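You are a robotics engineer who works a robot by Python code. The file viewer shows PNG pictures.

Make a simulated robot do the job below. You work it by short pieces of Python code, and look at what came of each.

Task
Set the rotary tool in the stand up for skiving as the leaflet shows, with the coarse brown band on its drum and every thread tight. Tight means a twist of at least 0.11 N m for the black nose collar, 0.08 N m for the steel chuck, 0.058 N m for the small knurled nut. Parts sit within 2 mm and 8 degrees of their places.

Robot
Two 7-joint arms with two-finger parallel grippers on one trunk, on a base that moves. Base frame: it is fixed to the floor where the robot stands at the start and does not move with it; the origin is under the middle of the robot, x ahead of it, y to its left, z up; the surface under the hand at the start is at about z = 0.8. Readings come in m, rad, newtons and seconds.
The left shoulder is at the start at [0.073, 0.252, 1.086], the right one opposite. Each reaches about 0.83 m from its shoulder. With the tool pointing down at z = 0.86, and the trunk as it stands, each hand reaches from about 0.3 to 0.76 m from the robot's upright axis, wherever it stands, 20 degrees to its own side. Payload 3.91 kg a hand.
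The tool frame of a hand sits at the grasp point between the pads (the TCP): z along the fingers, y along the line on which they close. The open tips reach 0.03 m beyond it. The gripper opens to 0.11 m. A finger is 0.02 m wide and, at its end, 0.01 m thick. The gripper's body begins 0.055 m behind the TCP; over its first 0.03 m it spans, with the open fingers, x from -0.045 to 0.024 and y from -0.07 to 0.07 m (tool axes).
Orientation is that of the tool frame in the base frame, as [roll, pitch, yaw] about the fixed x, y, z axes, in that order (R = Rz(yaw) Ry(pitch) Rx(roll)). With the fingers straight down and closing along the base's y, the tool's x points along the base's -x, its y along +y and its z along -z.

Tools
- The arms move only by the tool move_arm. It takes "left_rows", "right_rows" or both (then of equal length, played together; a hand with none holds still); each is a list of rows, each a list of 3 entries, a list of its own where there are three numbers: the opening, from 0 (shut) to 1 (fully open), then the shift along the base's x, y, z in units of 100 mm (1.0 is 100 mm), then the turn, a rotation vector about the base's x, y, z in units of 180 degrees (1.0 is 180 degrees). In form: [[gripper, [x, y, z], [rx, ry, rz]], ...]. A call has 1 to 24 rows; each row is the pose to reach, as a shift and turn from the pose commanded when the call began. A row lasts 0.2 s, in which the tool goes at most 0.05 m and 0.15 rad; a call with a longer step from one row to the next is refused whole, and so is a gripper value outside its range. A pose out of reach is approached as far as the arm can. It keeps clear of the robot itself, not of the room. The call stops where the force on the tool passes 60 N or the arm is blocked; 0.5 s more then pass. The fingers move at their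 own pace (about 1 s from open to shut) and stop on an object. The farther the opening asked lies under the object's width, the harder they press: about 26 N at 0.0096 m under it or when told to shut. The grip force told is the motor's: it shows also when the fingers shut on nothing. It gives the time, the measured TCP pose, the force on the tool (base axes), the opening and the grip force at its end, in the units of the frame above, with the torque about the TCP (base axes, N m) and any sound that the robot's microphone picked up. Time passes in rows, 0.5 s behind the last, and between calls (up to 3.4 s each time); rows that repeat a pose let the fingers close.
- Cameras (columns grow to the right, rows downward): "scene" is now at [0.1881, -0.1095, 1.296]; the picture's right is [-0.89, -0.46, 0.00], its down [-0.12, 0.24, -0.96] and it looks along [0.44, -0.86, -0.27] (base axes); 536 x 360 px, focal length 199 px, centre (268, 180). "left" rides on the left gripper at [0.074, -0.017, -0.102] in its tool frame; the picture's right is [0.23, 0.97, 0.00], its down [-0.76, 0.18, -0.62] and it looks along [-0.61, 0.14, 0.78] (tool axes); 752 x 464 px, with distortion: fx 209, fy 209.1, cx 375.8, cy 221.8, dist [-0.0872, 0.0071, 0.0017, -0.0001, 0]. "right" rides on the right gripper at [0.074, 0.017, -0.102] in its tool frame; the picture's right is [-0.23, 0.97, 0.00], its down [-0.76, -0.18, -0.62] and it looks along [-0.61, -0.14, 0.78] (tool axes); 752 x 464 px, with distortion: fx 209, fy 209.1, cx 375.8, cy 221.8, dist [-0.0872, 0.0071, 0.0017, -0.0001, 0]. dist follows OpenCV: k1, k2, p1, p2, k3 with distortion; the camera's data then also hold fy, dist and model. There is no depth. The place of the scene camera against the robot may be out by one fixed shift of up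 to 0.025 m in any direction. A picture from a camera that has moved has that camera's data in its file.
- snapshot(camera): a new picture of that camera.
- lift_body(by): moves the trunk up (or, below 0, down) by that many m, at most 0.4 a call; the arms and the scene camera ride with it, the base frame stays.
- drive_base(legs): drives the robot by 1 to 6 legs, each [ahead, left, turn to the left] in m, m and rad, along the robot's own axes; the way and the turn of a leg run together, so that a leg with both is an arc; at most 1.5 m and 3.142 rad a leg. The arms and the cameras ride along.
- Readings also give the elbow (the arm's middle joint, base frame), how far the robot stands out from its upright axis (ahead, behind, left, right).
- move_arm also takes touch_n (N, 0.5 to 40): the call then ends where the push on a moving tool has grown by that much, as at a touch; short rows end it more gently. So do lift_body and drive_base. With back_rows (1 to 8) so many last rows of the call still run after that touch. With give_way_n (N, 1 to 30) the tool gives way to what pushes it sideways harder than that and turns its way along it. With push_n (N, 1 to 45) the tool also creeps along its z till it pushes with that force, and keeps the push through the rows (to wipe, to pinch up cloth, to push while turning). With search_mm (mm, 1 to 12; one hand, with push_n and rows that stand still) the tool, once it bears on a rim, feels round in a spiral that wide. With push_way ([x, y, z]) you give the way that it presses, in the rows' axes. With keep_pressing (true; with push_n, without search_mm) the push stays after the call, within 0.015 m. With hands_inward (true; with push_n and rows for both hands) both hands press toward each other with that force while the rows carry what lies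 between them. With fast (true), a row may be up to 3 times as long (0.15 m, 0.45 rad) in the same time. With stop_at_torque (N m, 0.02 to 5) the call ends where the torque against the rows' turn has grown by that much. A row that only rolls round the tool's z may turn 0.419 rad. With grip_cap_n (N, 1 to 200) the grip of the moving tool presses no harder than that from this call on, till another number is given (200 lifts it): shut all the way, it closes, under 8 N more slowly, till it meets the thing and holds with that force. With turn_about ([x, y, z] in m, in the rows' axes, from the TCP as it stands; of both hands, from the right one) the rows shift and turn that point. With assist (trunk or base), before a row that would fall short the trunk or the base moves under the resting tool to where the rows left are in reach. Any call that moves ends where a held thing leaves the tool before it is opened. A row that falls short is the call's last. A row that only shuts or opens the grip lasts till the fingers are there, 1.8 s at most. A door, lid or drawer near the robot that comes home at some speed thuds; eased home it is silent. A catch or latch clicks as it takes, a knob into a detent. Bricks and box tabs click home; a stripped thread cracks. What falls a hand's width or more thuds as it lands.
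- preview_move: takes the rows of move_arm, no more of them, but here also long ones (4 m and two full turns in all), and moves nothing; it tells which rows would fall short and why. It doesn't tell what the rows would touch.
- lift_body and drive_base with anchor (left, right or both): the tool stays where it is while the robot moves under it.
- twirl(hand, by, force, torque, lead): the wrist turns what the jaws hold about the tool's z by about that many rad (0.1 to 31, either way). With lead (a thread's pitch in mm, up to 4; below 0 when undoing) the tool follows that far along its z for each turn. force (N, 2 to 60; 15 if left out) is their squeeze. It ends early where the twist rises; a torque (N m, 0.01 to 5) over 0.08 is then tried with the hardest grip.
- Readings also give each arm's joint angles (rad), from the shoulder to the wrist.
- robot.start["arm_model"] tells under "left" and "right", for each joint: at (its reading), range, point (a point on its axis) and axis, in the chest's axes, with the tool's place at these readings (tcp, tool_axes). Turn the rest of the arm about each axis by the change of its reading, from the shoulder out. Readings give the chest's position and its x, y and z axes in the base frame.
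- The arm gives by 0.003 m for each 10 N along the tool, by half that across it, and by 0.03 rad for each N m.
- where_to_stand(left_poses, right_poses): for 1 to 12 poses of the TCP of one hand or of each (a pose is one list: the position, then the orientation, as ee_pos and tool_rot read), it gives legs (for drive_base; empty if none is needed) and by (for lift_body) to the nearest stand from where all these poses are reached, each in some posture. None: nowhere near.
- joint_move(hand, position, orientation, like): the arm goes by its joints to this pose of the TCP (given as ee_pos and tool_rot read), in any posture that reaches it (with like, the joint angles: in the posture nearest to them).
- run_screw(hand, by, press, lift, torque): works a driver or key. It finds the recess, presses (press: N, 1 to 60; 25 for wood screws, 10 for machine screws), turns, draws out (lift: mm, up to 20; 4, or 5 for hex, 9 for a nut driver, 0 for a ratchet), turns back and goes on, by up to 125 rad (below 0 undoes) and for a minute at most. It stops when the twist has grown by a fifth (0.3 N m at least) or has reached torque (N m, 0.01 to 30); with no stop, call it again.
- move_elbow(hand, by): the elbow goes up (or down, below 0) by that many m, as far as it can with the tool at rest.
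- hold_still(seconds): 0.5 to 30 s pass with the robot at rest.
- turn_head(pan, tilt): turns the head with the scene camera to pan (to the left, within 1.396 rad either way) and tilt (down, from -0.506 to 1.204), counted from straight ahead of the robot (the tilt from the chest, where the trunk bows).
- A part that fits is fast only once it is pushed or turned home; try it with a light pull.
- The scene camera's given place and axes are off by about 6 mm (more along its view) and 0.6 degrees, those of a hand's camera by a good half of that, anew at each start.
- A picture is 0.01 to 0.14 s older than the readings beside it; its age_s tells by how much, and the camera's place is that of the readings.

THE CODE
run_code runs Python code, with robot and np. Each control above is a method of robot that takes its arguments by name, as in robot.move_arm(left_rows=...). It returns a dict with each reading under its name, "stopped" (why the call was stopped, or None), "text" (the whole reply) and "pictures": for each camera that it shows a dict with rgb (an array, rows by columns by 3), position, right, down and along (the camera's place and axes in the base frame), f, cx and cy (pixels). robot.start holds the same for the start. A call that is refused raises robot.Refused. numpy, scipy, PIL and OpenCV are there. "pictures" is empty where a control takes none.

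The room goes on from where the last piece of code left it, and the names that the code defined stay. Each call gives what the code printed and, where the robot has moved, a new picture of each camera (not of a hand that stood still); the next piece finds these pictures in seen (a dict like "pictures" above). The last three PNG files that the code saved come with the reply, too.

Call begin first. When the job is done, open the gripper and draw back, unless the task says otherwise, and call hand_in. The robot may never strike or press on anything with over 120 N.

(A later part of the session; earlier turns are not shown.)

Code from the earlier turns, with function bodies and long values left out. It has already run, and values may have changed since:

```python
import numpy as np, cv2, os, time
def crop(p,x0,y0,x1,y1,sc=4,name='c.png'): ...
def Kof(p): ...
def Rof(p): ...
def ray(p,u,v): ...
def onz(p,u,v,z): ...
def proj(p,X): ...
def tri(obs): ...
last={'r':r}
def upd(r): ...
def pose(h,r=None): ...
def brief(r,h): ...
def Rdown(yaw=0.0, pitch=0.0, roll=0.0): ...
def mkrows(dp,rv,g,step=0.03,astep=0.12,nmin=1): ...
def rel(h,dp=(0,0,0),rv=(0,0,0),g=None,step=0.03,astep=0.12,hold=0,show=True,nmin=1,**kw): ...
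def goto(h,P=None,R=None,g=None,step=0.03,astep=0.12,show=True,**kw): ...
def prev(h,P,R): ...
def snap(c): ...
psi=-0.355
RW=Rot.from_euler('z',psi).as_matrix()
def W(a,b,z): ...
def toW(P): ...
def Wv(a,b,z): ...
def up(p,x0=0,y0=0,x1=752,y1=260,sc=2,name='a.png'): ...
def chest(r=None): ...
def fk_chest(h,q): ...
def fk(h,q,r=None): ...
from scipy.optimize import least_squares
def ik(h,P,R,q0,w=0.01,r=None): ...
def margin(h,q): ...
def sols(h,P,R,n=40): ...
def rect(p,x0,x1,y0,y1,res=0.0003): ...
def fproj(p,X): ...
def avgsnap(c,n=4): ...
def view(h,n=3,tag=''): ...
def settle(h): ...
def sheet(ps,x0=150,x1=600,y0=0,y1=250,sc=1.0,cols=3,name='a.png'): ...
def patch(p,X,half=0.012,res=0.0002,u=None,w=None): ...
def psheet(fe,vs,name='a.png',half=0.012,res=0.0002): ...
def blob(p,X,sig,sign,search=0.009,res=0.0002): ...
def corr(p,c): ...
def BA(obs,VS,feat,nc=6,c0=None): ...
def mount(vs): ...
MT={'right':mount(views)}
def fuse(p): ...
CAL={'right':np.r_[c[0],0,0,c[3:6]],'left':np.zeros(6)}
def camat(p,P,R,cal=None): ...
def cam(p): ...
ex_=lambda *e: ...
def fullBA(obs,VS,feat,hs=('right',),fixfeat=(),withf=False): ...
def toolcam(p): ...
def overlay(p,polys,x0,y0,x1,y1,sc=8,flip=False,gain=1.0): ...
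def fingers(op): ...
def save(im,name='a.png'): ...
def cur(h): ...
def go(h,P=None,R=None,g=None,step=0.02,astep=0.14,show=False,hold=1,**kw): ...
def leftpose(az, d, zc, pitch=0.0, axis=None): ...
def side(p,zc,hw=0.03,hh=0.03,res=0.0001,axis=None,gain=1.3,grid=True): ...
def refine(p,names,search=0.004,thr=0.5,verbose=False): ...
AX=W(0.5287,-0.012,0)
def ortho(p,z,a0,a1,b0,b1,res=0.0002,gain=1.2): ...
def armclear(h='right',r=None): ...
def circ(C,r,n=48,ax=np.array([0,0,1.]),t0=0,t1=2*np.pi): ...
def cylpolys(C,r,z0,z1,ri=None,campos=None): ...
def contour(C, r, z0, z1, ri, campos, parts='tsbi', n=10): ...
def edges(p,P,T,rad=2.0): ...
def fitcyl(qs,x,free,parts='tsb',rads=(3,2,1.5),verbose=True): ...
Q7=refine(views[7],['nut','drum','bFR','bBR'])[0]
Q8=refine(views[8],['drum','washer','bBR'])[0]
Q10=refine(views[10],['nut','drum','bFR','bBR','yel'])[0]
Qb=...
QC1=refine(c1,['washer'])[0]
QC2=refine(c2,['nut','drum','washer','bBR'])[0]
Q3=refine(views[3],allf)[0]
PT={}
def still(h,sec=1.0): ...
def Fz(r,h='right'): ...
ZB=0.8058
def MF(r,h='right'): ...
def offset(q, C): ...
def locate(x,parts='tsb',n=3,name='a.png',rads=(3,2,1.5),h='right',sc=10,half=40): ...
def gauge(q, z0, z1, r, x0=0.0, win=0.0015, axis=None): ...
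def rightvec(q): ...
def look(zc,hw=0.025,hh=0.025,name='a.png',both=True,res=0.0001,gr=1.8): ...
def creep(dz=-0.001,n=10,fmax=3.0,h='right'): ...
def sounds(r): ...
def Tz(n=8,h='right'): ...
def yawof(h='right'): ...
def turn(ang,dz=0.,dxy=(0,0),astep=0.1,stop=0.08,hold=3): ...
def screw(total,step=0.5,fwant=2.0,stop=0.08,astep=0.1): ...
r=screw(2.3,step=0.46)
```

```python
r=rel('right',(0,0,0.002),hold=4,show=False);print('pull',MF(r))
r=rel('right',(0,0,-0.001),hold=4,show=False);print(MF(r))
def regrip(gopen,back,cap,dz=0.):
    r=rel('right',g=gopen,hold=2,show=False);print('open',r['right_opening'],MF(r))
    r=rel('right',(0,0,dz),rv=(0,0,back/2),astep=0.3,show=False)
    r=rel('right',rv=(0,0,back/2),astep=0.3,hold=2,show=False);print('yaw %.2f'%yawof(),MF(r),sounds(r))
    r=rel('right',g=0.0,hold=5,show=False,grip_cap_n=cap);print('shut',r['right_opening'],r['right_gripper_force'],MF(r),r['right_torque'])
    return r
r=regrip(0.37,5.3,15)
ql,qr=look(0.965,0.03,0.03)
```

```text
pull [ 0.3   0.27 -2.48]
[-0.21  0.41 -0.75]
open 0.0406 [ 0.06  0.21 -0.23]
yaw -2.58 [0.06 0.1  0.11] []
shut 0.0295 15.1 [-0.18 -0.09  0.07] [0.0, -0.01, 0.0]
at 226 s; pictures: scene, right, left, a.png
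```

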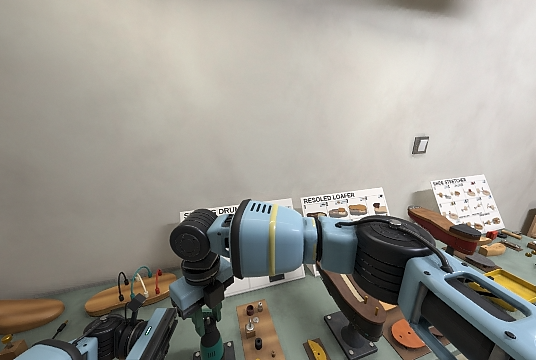

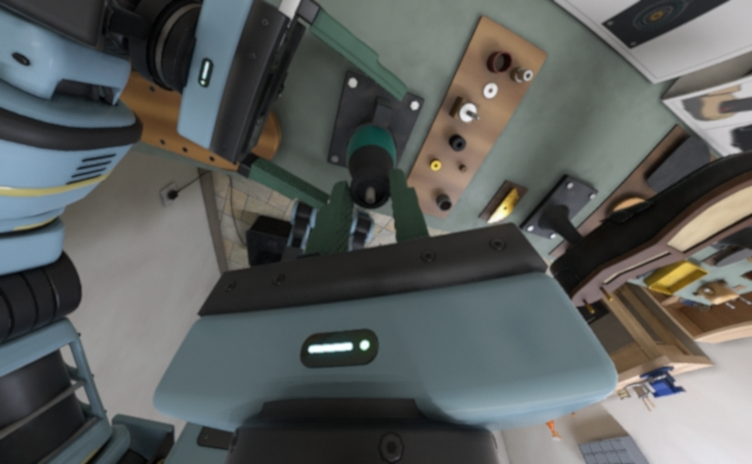

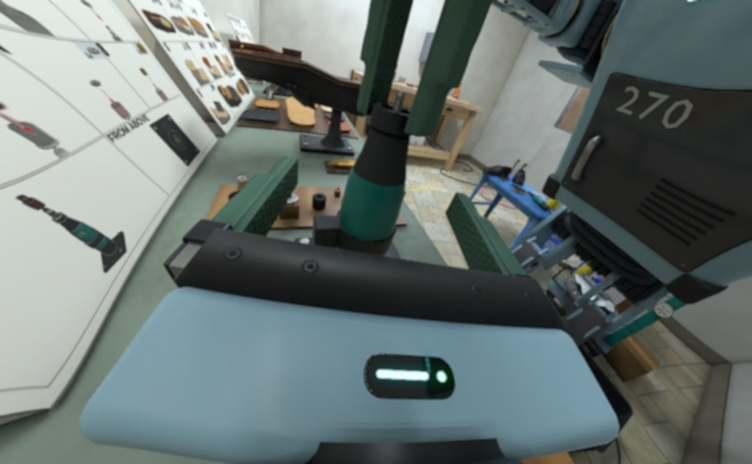

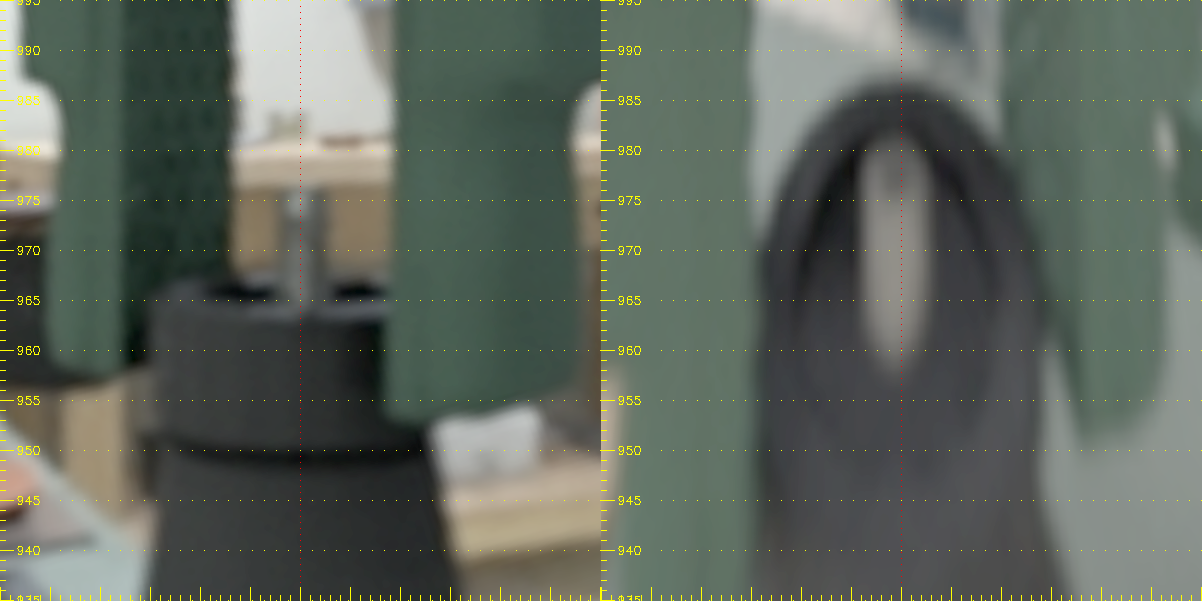

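```python
r=screw(5.2,step=0.33,fwant=1.0,stop=0.07,astep=0.06)
print(Tz(8))
ql,qr=look(0.965,0.03,0.03)
```

```text
yaw -2.91 F [0.16 0.15 0.09] T [0.04, 0.0, 0.0] z 0.9882 0.988 op 0.0295  
yaw 3.04 F [-0.05 -0.25 -0.32] T [0.01, -0.03, 0.02] z 0.988 0.9882 op 0.0295  
yaw 2.71 F [0.01 0.   0.13] T [-0.03, -0.02, 0.03] z 0.9879 0.9875 op 0.0295  
yaw 2.38 F [-1.74  0.54  2.8 ] T [-0.01, 0.01, 0.02] z 0.9878 0.9876 op 0.0295  
yaw 2.06 F [ 0.35 -0.32  0.22] T [-0.02, -0.01, 0.02] z 0.9877 0.9871 op 0.0295  
yaw 1.72 F [ 0.06 -0.23  2.16] T [-0.04, 0.0, 0.04] z 0.9876 0.9881 op 0.0295  
yaw 1.40 F [ 0.09  0.1  -0.21] T [0.0, 0.06, -0.01] z 0.9865 0.9877 op 0.0295  
yaw 1.07 F [ 0.47 -0.31 -0.16] T [0.02, 0.0, -0.02] z 0.9864 0.9873 op 0.0295  
yaw 0.73 F [ 0.13 -0.04  2.46] T [0.0, -0.02, 0.01] z 0.9863 0.9878 op 0.0295  
yaw 0.40 F [-0.07 -0.05  0.43] T [-0.01, -0.03, -0.02] z 0.9862 0.9875 op 0.0294  
yaw 0.08 F [0.43 0.17 0.32] T [-0.03, -0.01, 0.0] z 0.9861 0.9869 op 0.0294  
yaw -0.26 F [-0.18  0.1  -0.19] T [0.01, -0.06, 0.03] z 0.986 0.9869 op 0.0294  
yaw -0.59 F [ 2.5  -1.19  2.71] T [-0.03, 0.02, -0.01] z 0.9866 0.9875 op 0.0294  
yaw -0.92 F [-0.06  0.1  -0.16] T [-0.01, -0.01, 0.02] z 0.9865 0.9868 op 0.0294  
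yaw -1.25 F [ 0.11 -0.35 -0.02] T [0.0, 0.02, 0.0] z 0.9864 0.9862 op 0.0294  
yaw -1.50 F [ 0.03  0.15 -0.09] T [-0.01, 0.01, 0.02] z 0.9863 0.9861 op 0.0294  
(array([ 0.0013, -0.0137,  0.015 ]), array([ 0.425 ,  0.2375, -0.0875]))
at 260 s; pictures: scene, right, a.png
```

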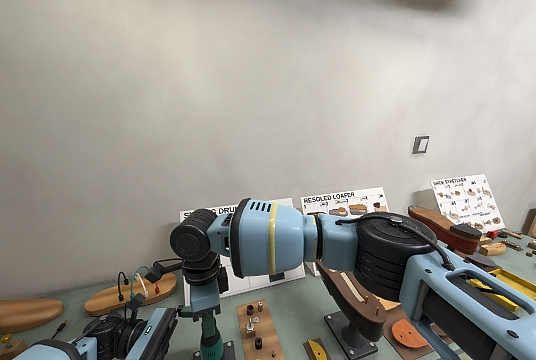

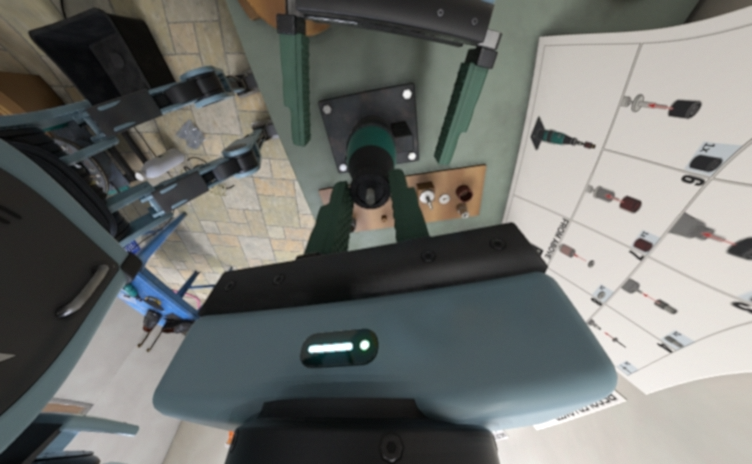

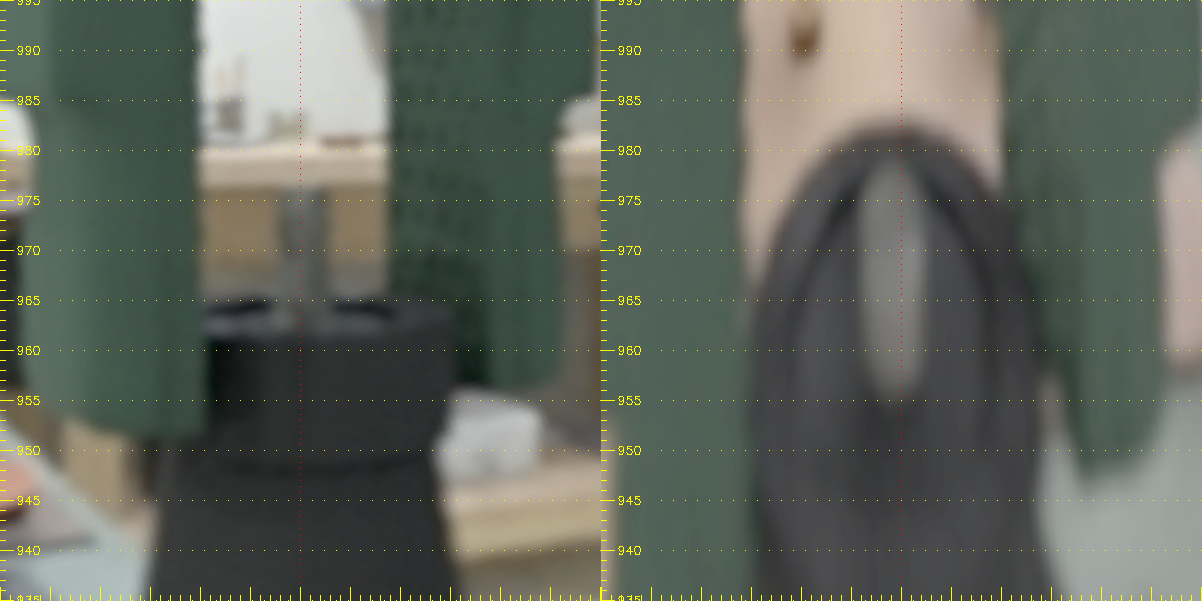

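```python
r=regrip(0.37,4.0,22)
r=screw(3.0,step=0.2,fwant=0.5,stop=0.07,astep=0.04)
print(Tz(8))
ql,qr=look(0.965,0.03,0.03)
```

```text
open 0.0409 [ 0.   -0.36 -0.27]
yaw 2.50 [-0.17 -0.23 -0.03] []
shut 0.0285 20.0 [1.64 1.46 0.37] [-0.07, 0.12, 0.05]
yaw 2.30 F [ 0.18  0.34 -0.03] T [-0.05, 0.01, 0.03] z 0.9859 0.9853 op 0.0284  
yaw 2.10 F [-0.31 -0.29  0.62] T [0.02, 0.0, -0.01] z 0.9858 0.9844 op 0.0284  
yaw 1.90 F [ 0.   -0.12 -0.35] T [0.0, 0.0, 0.05] z 0.9857 0.9842 op 0.0284  
yaw 1.70 F [-0.14  0.34 -0.09] T [0.0, 0.01, 0.01] z 0.9857 0.985 op 0.0284  
yaw 1.50 F [-0.44  0.03  0.08] T [-0.01, 0.04, 0.0] z 0.9856 0.9849 op 0.0284  
yaw 1.30 F [ 1.86 -0.93 -0.03] T [-0.02, -0.01, 0.01] z 0.9856 0.9846 op 0.0284  
yaw 1.10 F [-0.6  -0.55  0.06] T [-0.04, 0.01, 0.02] z 0.9855 0.9846 op 0.0284  
yaw 0.91 F [-0.44  0.58  0.38] T [0.0, -0.05, 0.04] z 0.9857 0.9858 op 0.0284  
yaw 0.75 F [-0.1 -0.1  0.3] T [-0.02, 0.02, -0.1] z 0.9857 0.9853 op 0.0284 stopped in row 5 (right hand): the torque grew by the amount asked; the commanded pose is now the measured one ['stopped in row 5 (right hand): the torque grew by the amount asked; the commanded pose is now the measured one']
(array([ 0.015 ,  0.0013, -0.0938]), array([0.125 , 0.1625, 0.0375]))
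at 286 s; pictures: scene, right, a.png
```

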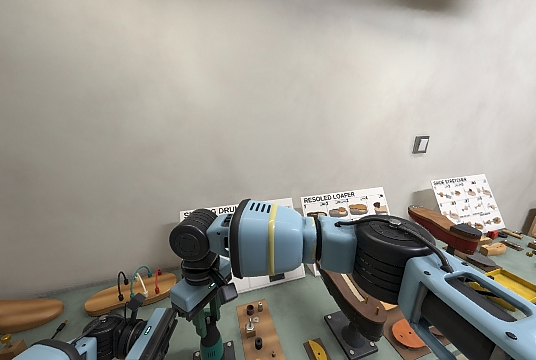

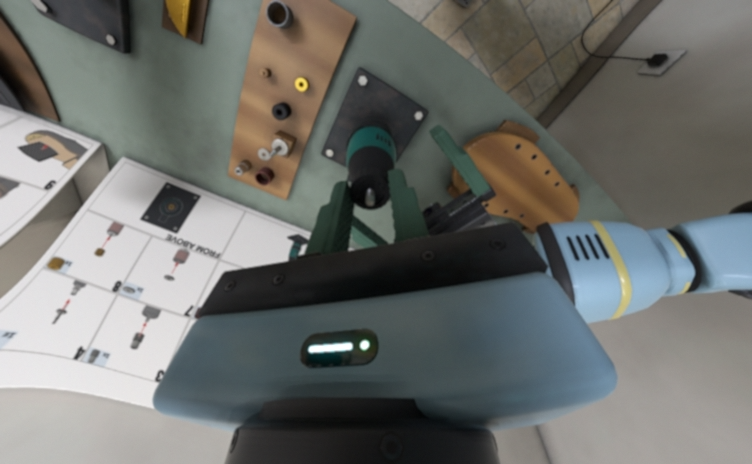

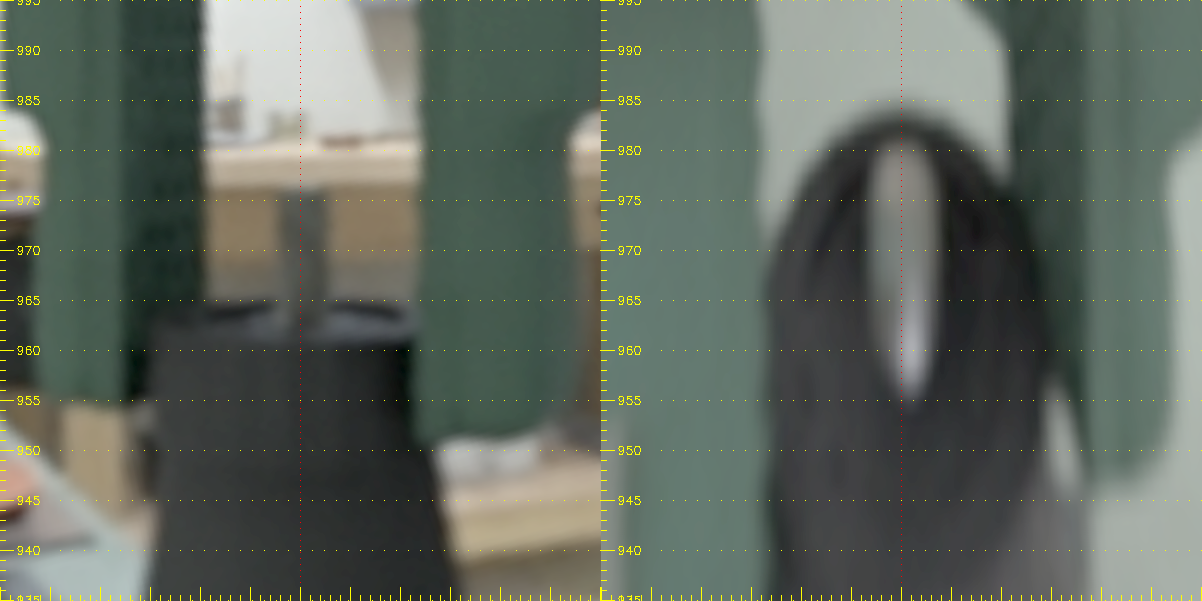

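```python
def tighten(target,step=0.005,nmax=40,n=6,h='right'):
    tot=0;log=[]
    for i in range(nmax):
        r=rel(h,rv=(0,0,-step),hold=1,show=False);tot+=step
        T,F=Tz(n);log.append((tot,T[2]))
        print('%.3f'%tot,'Tz %.3f'%T[2],T[:2].round(2),'F',F.round(1),'q7',last['r'][h+'_joint angles'][6],'op',last['r'][h+'_opening'],sounds(r) or '')
        if sounds(r): break
        if T[2]>target-0.012:
            T2,F=Tz(16);print('   check %.3f'%T2[2])
            if T2[2]>target: break
    return log
log=tighten(0.14,0.005,14)
```

```text
0.005 Tz -0.063 [0.02 0.  ] F [ 0.2 -0.5  2.4] q7 0.41 op 0.0284 
0.010 Tz 0.088 [-0.01  0.01] F [ 0.4 -0.4  2.6] q7 0.417 op 0.0284 
0.015 Tz 0.095 [-0.02  0.02] F [ 0.2 -0.5  2.1] q7 0.417 op 0.0284 
0.020 Tz 0.115 [-0.01  0.01] F [ 0.2 -0.4  2.3] q7 0.422 op 0.0284 
0.025 Tz 0.098 [-0.01  0.01] F [ 0.6 -0.4  2.4] q7 0.426 op 0.0284 
0.030 Tz 0.112 [-0.02 -0.  ] F [ 0.4 -0.3  2.7] q7 0.431 op 0.0284 
0.035 Tz 0.123 [0.   0.02] F [ 0.3 -0.3  2. ] q7 0.436 op 0.0284 
0.040 Tz 0.102 [-0.01  0.01] F [ 0.5 -0.3  2.7] q7 0.442 op 0.0284 
0.045 Tz 0.107 [-0.02 -0.03] F [2.  2.1 2.3] q7 0.449 op 0.0284 
0.050 Tz 0.123 [-0.   -0.03] F [2.2 1.8 2.7] q7 0.459 op 0.0284 
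0.055 Tz 0.113 [ 0.02 -0.05] F [2.  1.9 2.9] q7 0.459 op 0.0284 
0.060 Tz 0.112 [-0.03 -0.03] F [2.4 2.2 0.6] q7 0.464 op 0.0284 
0.065 Tz 0.130 [-0.04 -0.06] F [2.4 2.3 2.4] q7 0.469 op 0.0284 
   check 0.114
0.070 Tz 0.110 [-0.01 -0.07] F [2.2 1.8 2.1] q7 0.471 op 0.0284
at 344 s; pictures: scene, right, left
```

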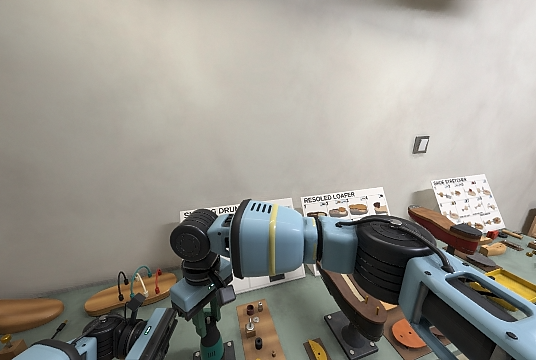

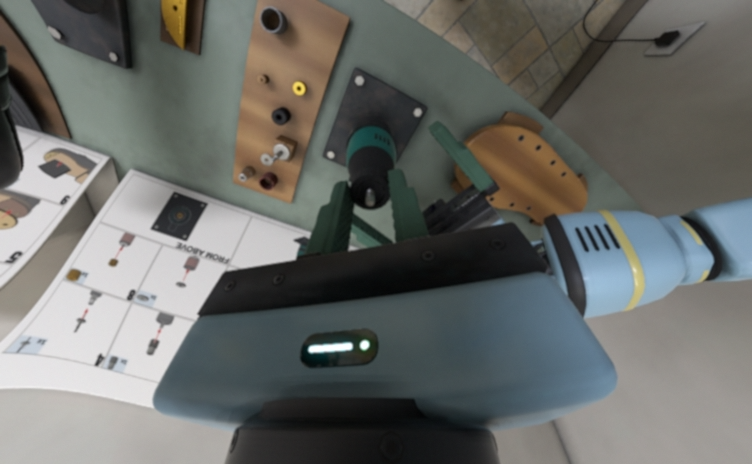

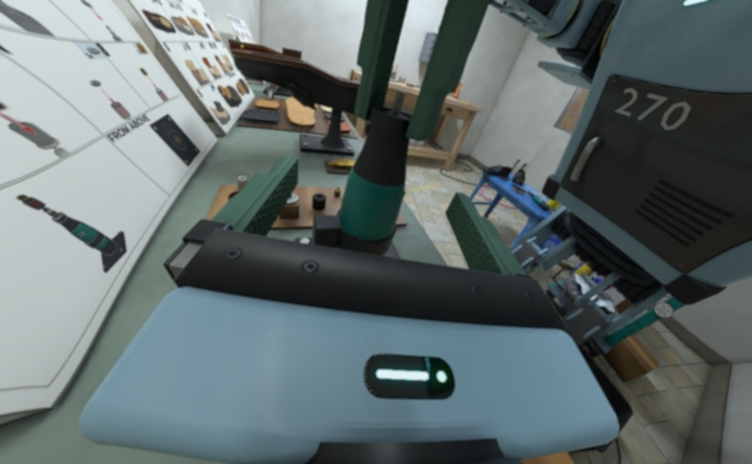

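```python
log=tighten(0.155,0.02,14,n=8)
```

```text
0.020 Tz 0.138 [-0.03 -0.03] F [0.6 0.2 2.4] q7 0.494 op 0.0284 
0.040 Tz 0.138 [-0.   -0.01] F [0.6 0.1 2.8] q7 0.517 op 0.0284 
0.060 Tz 0.151 [-0.   -0.01] F [0.4 0.4 2.9] q7 0.538 op 0.0284 
   check 0.139
0.080 Tz 0.155 [ 0.   -0.01] F [ 0.6 -0.2  2.8] q7 0.553 op 0.0284 
   check 0.144
0.100 Tz 0.166 [ 0.01 -0.01] F [ 0.8 -0.2  3. ] q7 0.576 op 0.0284 
   check 0.157
at 392 s; pictures: scene, right, left
```

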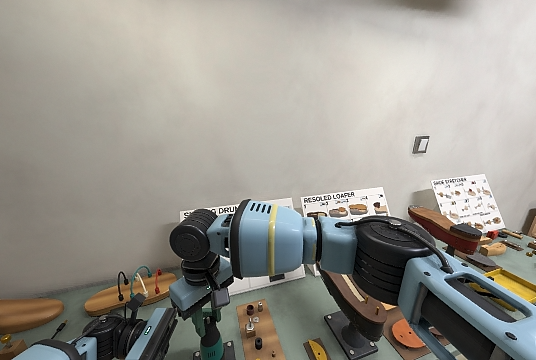

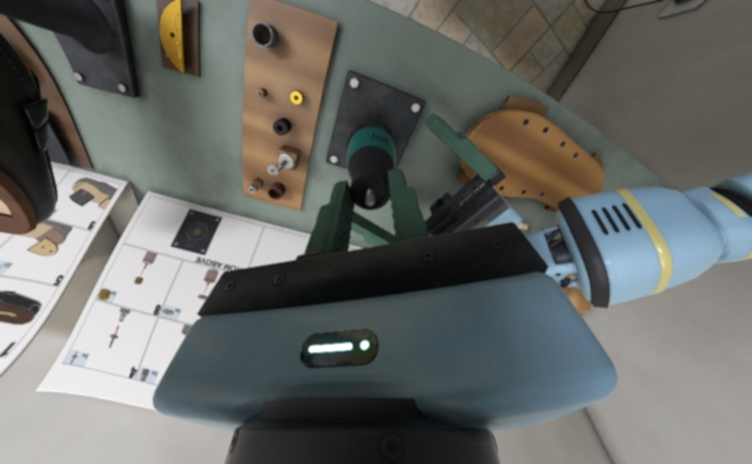

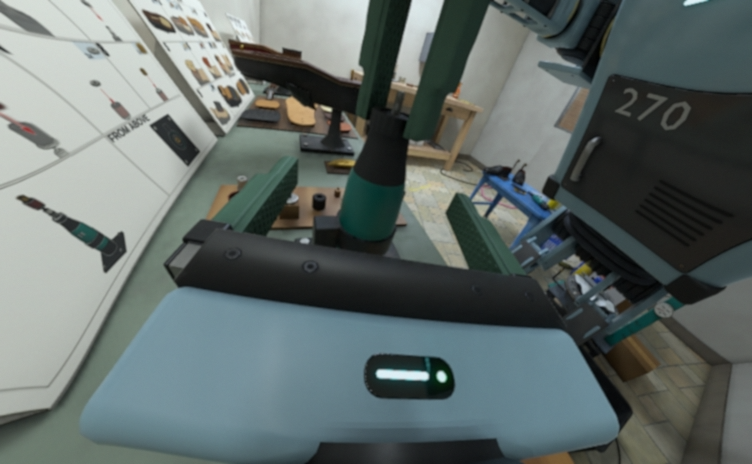

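```python
r=rel('right',g=0.4,hold=3);print(Tz(16))
q,_=refine(view('right'),['bFR','bFL','bBR','bBL','nut','drum','yel'],verbose=True);print('hand when centred',toW(q['Pf']),toW(fk('right',last['r']['right_joint angles'])[0]))
r=rel('right',(0,0,0.06),step=0.01)
ql,qr=look(0.965,0.03,0.03)
PT['chuck']=fitcyl([Q7,Q8,Q10,QC1,QC2,Q3,Qb],[0.655,-0.153,0.0075,ZB,0.817,0],[0,1,2],'sb')
PT['chuckT']=fitcyl([Q7,Q8,Q10,QC1,QC2,Q3,Qb],[0.655,-0.153,0.0058,0.820,0.831,0.002],[0,1,2,4],'ts')
def showpart(qs,xs,half=28,sc=8,name='b.png',zc=None):
    ims=[]
    for q in qs:
        x=xs[0];c_=fproj(q,W(x[0],x[1],zc or (xs[0][3]+xs[-1][4])/2))[0].astype(int);c_[1]=max(c_[1],half)
        pl=sum([cylpolys(W(x[0],x[1],0),x[2],x[3],x[4],x[5],q['position']) for x in xs],[])
        ims.append(overlay(q,pl,c_[0]-half,c_[1]-half,c_[0]+half,c_[1]+half,sc,flip=True,gain=1.4))
    save(np.hstack(ims),name)
showpart([QC1,Q8,Qb],[PT['chuck'],PT['chuckT']])
```

```text
right t 392.6 pos [0.4275, -0.3664, 0.9843] rot [3.139, -0.005, -2.909] F [0.1, -0.3, 0.9] T [-0.03, 0.0, -0.01] open 0.0436 gf 0.1 stopped None ["right joints allow a turn about the tool's z of: [2.443, -3.491]"]
(array([ 0.0006, -0.0019, -0.0025]), array([-0.0063,  0.2563,  0.0938]))
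['bFR', 'bFL', 'bBR', 'nut', 'drum', 'yel'] [-0.26  0.06  0.04 -0.05  0.04 -0.02 -0.15  0.06  0.1   0.02  0.05 -0.15] [-0.0005 -0.0002 -0.0002  0.0002  0.0002 -0.0004]
hand when centred [ 0.5288 -0.012   0.984 ] [ 0.5292 -0.0111  0.9846]
right t 402.5 pos [0.4275, -0.3673, 1.0446] rot [3.139, -0.005, -2.909] F [0.2, 0.2, 0.6] T [0.0, 0.05, -0.03] open 0.0436 gf 0.0 stopped None ["right joints allow a turn about the tool's z of: [2.443, -3.491]"]
[ 0.6551 -0.1519  0.0078  0.8058  0.817   0.    ] med res 0.2
code35:14: RuntimeWarning: invalid value encountered in arccos
  d=campos[:2]-C[:2];D=np.linalg.norm(d);th=np.arctan2(d[1],d[0]);al=np.arccos(min(1,r/D));P=[];T=[]
[ 0.6545 -0.1519  0.0049  0.82    0.8322  0.002 ] med res 0.24
at 402 s; pictures: scene, right, a.png, b.png
```

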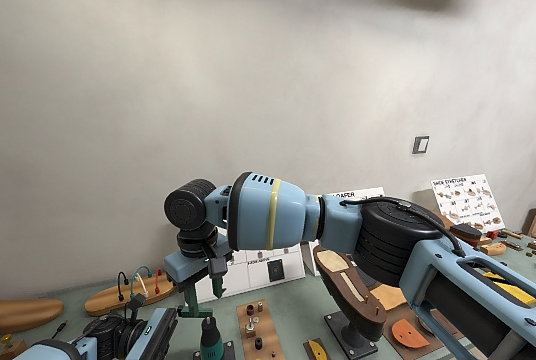

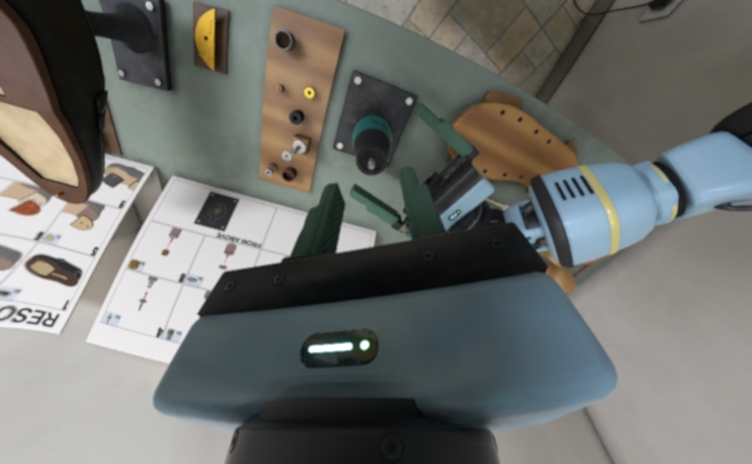

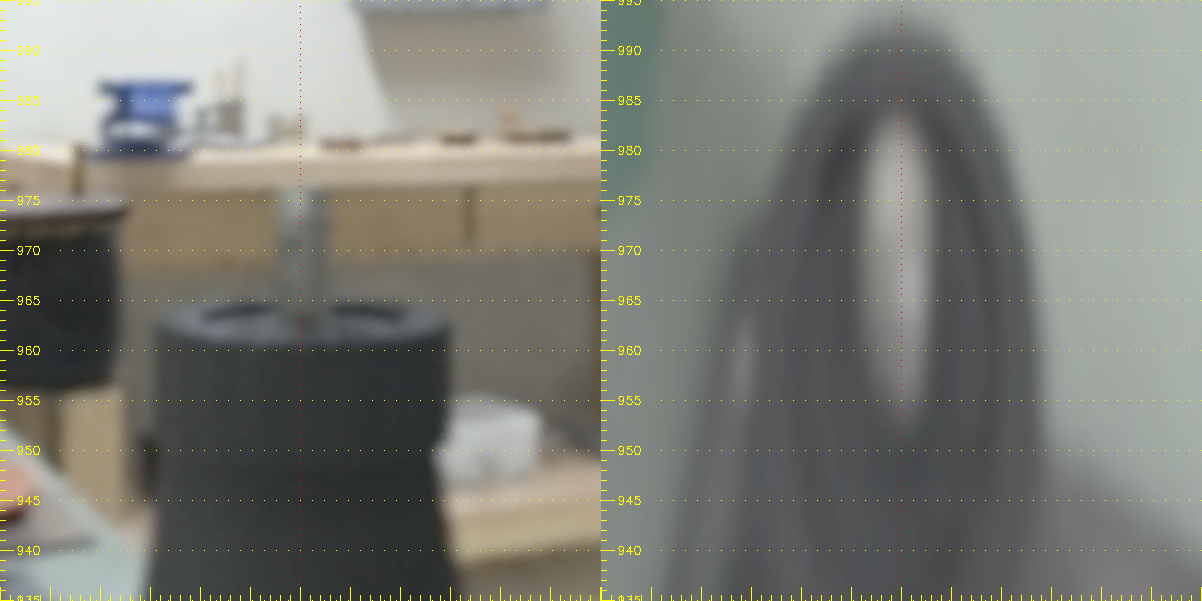

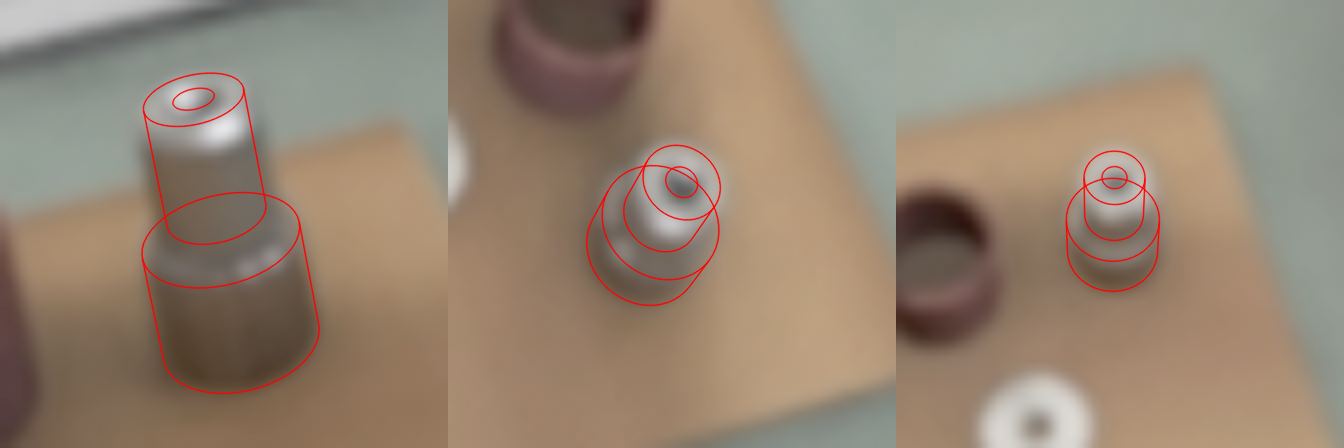

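```python
CAL['right'][:3]+=MT['right'][1].T@np.array([0,-0.0003,0])
r=go('right',W(0.56,-0.13,1.04),Rdown(psi+1.57),g=0.28,show=True)
r=go('right',W(0.62,-0.152,0.93),Rdown(psi+1.57),show=True);armclear()
prev('right',W(0.655,-0.152,0.838),Rdown(psi+1.57))
q,e=ik('right',W(0.655,-0.152,0.838),Rdown(psi+1.57),np.array(last['r']['right_joint angles']));print(q,e,toW(fk('right',q)[2][3]))
```

```text
right t 404.7 pos [0.4152, -0.4897, 1.0408] rot [3.138, 0.002, -1.928] F [0.8, -0.4, 0.0] T [0.01, 0.0, 0.01] open 0.0304 gf 0.0 stopped None ["right joints allow a turn about the tool's z of: [3.665, -2.269]"]
right t 406.5 pos [0.4644, -0.5281, 0.9302] rot [-3.14, -0.001, -1.928] F [0.4, -0.4, 0.4] T [0.0, -0.03, -0.02] open 0.0304 gf 0.0 stopped None ["right joints allow a turn about the tool's z of: [3.84, -2.094]"]
q [1.881, 0.33, -1.569, 1.056, 1.506, -1.504, -0.84] elbow [ 0.3726 -0.3308  1.1424] forearm axis to shoe axis 0.211
every row is in reach
[ 1.7452  0.1198 -1.5899  0.5785  1.4837 -1.3554 -1.0992] 0.00015312167084832506 [ 0.3745 -0.2613  1.0961]
at 407 s; pictures: scene, right, left
```

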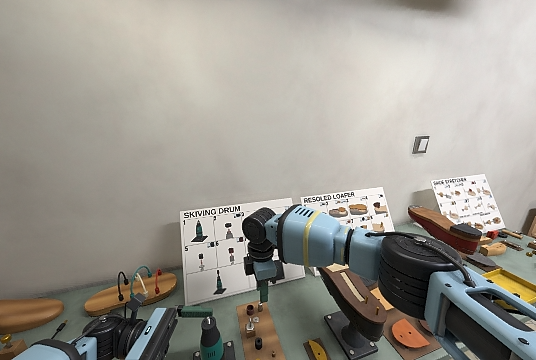

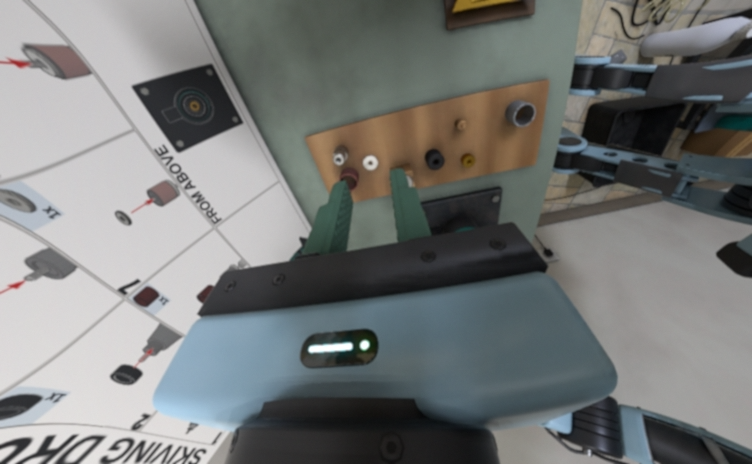

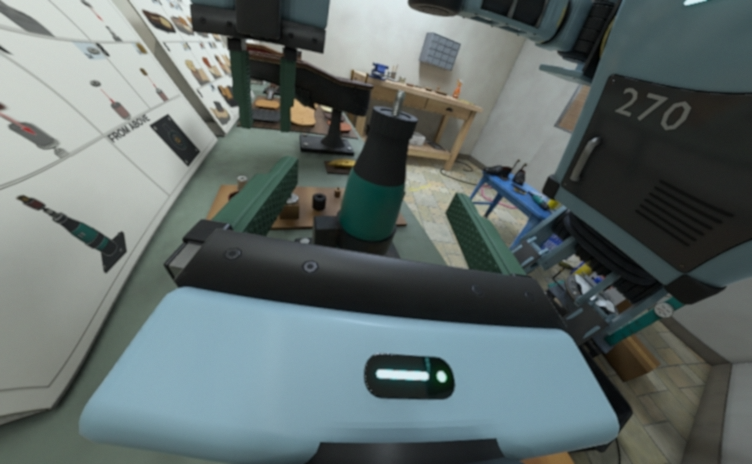

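```python
def fitstack(qs,ab,stack,rads=(3,2,1.5)):
    # stack: list of (r,z0,z1,ri,parts)
    ab=np.array(ab,float)
    def pts(q,ab):
        o=[contour(W(ab[0],ab[1],0),r_,z0,z1,ri,q['position'],pa) for r_,z0,z1,ri,pa in stack]
        return np.vstack([a for a,_ in o]),np.vstack([b for _,b in o])
    for rad in rads:
        E=[edges(q,*pts(q,ab),rad) for q in qs]
        o=least_squares(lambda y:np.concatenate([((fproj(q,pts(q,y)[0])-e)*n).sum(1)*w for q,(e,n,w) in zip(qs,E)]),ab,loss='cauchy',f_scale=0.4,x_scale=0.001);ab=o.x
    return ab,np.median(np.abs(o.fun))
def locate2(ab,stack,marks=(),name='a.png',half=32,sc=12,rads=(3,2,1.5)):
    p=view('right',4); q=refine(p,marks)[0] if marks else cam(p)
    ab,e=fitstack([q],ab,stack,rads); zt=stack[0][2]
    d=offset(q,W(ab[0],ab[1],zt)); c_=fproj(q,W(ab[0],ab[1],zt))[0].astype(int)
    P,R=q['Pf'],q['Rf']; axl=[P+R[:,2]*t for t in np.linspace(0,(stack[-1][2]-P[2])/R[2,2],5)]
    pl=sum([cylpolys(W(ab[0],ab[1],0),r_,z0,z1,ri,q['position']) for r_,z0,z1,ri,_ in stack],[])
    if name: save(overlay(q,pl+[(axl,(0,255,0))],c_[0]-half,max(0,c_[1]-half),c_[0]+half,c_[1]+half,sc,gain=1.4),name)
    print('part',ab,'res %.2f'%e,'TCP',toW(P),'tilt',R[:2,2],'offset mm (bench)',(d@RW*1000).round(2))
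    return d,q,ab
chuck=[(0.0078,ZB,0.8175,0,'sb'),(0.006,0.820,0.830,0,'s'),(0.005,0.831,0.8322,0.002,'t')]
r=go('right',W(0.655,-0.152,0.90),Rdown(psi+1.57))
r=go('right',W(0.655,-0.152,0.868),Rdown(psi+1.57),show=True,step=0.01,touch_n=3);armclear()
d,q,ab=locate2([0.655,-0.152],chuck,['washer','drum','nut'])
```

```text
right t 409.1 pos [0.4963, -0.542, 0.868] rot [-3.14, -0.001, -1.929] F [0.5, 0.2, 0.2] T [0.01, 0.02, 0.01] open 0.0304 gf 0.2 stopped None ["right joints allow a turn about the tool's z of: [4.014, -1.92]"]
q [1.785, 0.162, -1.562, 0.672, 1.468, -1.412, -1.049] elbow [ 0.3769 -0.2754  1.1101] forearm axis to shoe axis 0.198
part [ 0.6554 -0.1516] res 0.15 TCP [ 0.6546 -0.1516  0.8702] tilt [ 0.0011 -0.0022] offset mm (bench) [0.75 0.14 0.  ]
at 409 s; pictures: scene, right, left, a.png
```

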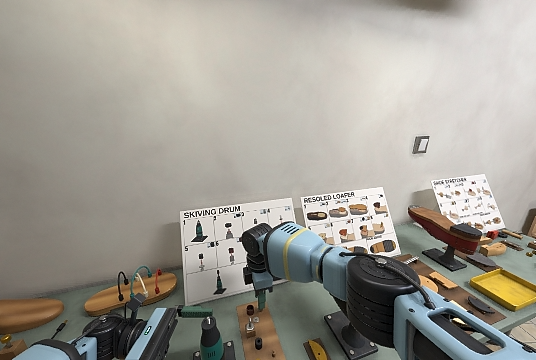

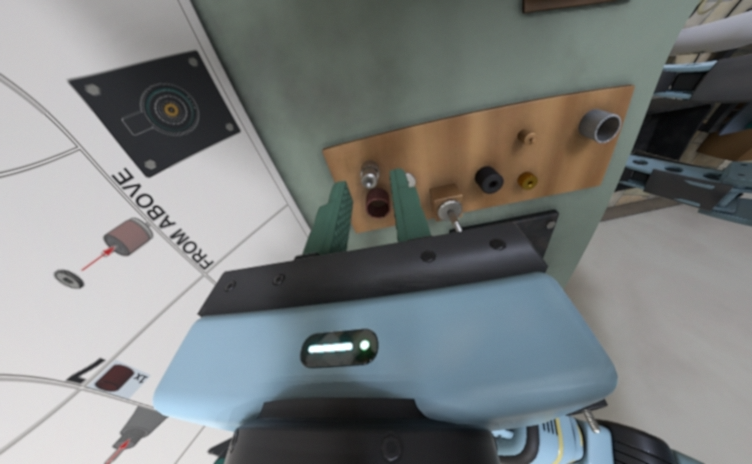

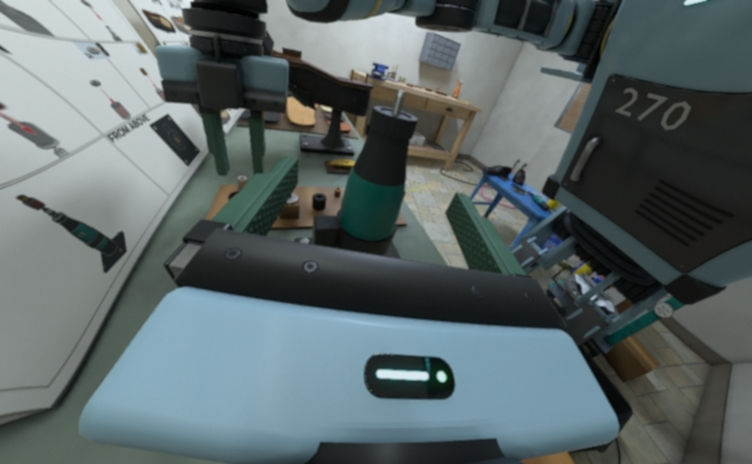

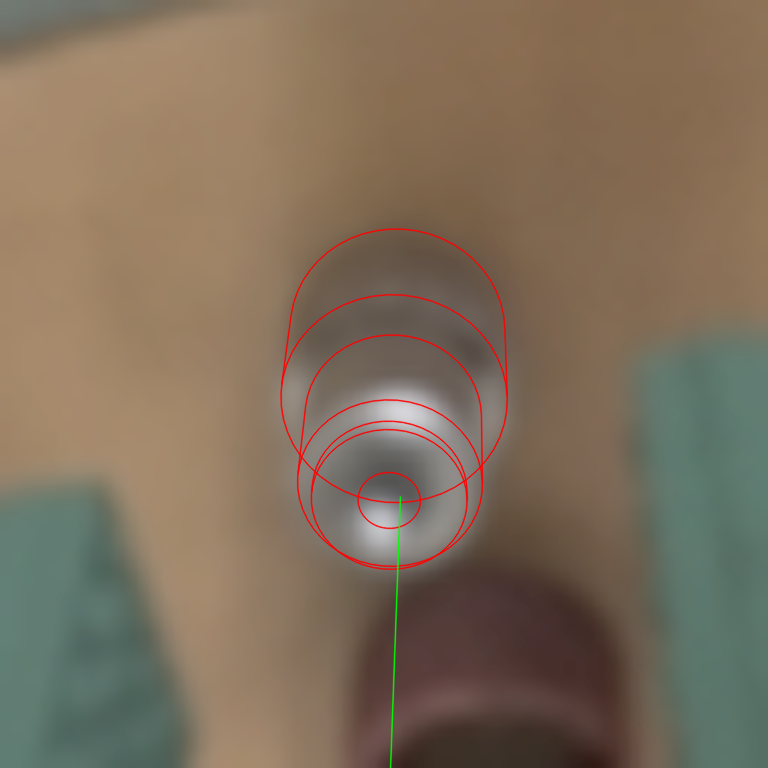

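```python
r=rel('right',d*0.8+[0,0,-0.030],step=0.005,touch_n=3,hold=2)
d,q,ab=locate2(ab,chuck,['drum','nut'])
```

```text
right t 411.1 pos [0.496, -0.542, 0.8377] rot [-3.139, -0.002, -1.922] F [0.6, 0.1, -0.8] T [-0.04, -0.02, -0.01] open 0.0304 gf 0.1 stopped None ["right joints allow a turn about the tool's z of: [4.014, -1.92]"]
part [ 0.6548 -0.1514] res 0.15 TCP [ 0.6545 -0.1515  0.8395] tilt [ 0.0029 -0.003 ] offset mm (bench) [0.17 0.14 0.  ]
at 411 s; pictures: scene, right, a.png
```

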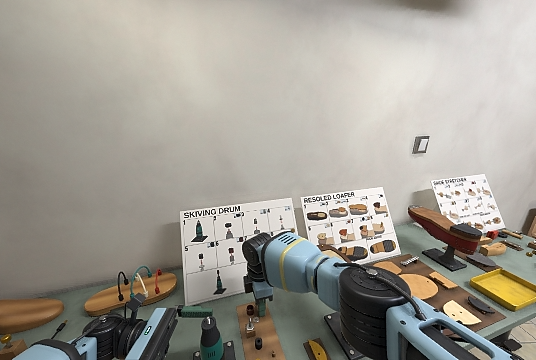

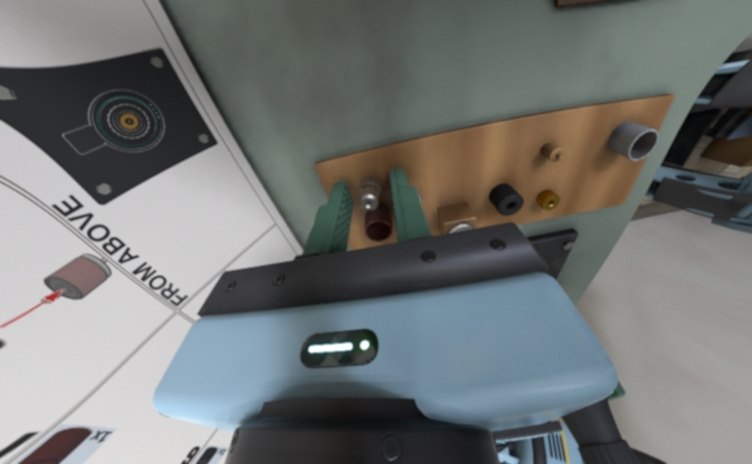

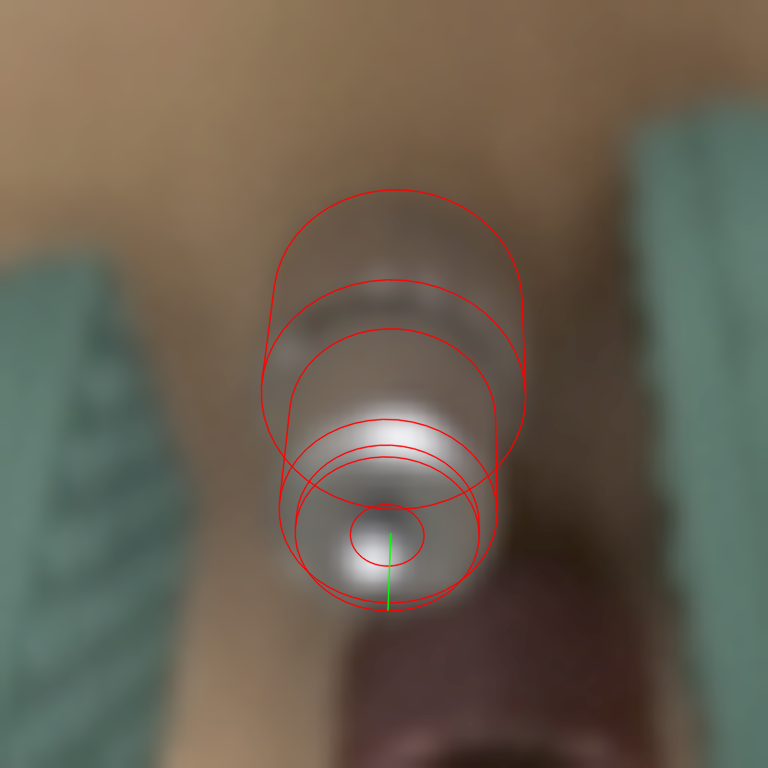

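```python
r=rel('right',g=0.0,hold=4,grip_cap_n=15);print(MF(r))
r=rel('right',(0,0,0.04),step=0.01)
r=go('right',W(0.62,-0.14,1.04),Rdown(psi+1.57),step=0.025)
r=go('right',AX+[0,0,1.025],Rdown(psi+1.27),show=True)
def spin_views(zc,hw=0.02,hh=0.025,seq=(0,-np.pi/2,np.pi),name='a.png'):
    ims=[];out=[]
    for dy in seq:
        if dy: r=rel('right',rv=(0,0,dy),astep=0.3,hold=2,show=False)
        pl=cam(view('left',4));pr=view('right');out.append((pl,pr));print('yaw %.2f'%yawof())
        ims.append(side(pl,zc,hw,hh,0.0001,gain=1.4))
    save(np.hstack(ims),name);return out
ecc=spin_views(0.995,0.02,0.03)
for pl,pr in ecc: print(gauge(pl,0.992,0.9935,0.0078),gauge(pl,0.955,0.96,0.0148))
```

```text
right t 413.1 pos [0.496, -0.542, 0.8377] rot [-3.138, -0.002, -1.922] F [0.6, 0.7, 0.0] T [-0.01, -0.03, 0.0] open 0.0145 gf 15.2 stopped None ["right joints allow a turn about the tool's z of: [4.014, -1.92]"]
[-0.09 -0.08  0.05]
right t 414.3 pos [0.4967, -0.5408, 0.8795] rot [-3.138, -0.002, -1.922] F [-0.2, -0.4, -0.5] T [-0.02, -0.02, -0.04] open 0.0145 gf 14.8 stopped None ["right joints allow a turn about the tool's z of: [4.014, -1.92]"]
right t 418.2 pos [0.4288, -0.3691, 1.0229] rot [3.141, 0.004, -2.23] F [0.3, -0.4, 0.7] T [0.0, 0.01, 0.0] open 0.0145 gf 14.9 stopped None ["right joints allow a turn about the tool's z of: [3.142, -2.793]"]
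yaw 1.27
yaw -0.30
yaw 2.84
[-0.1  17.4  77.5  21.79] [ 0.35 29.7  27.65 49.03]
[-0.3  14.   30.53 31.47] [ 0.17 29.75 29.9  53.69]
[-0.92 15.65 41.82 47.29] [ 0.28 29.75 28.67 52.28]
at 423 s; pictures: scene, right, a.png
```

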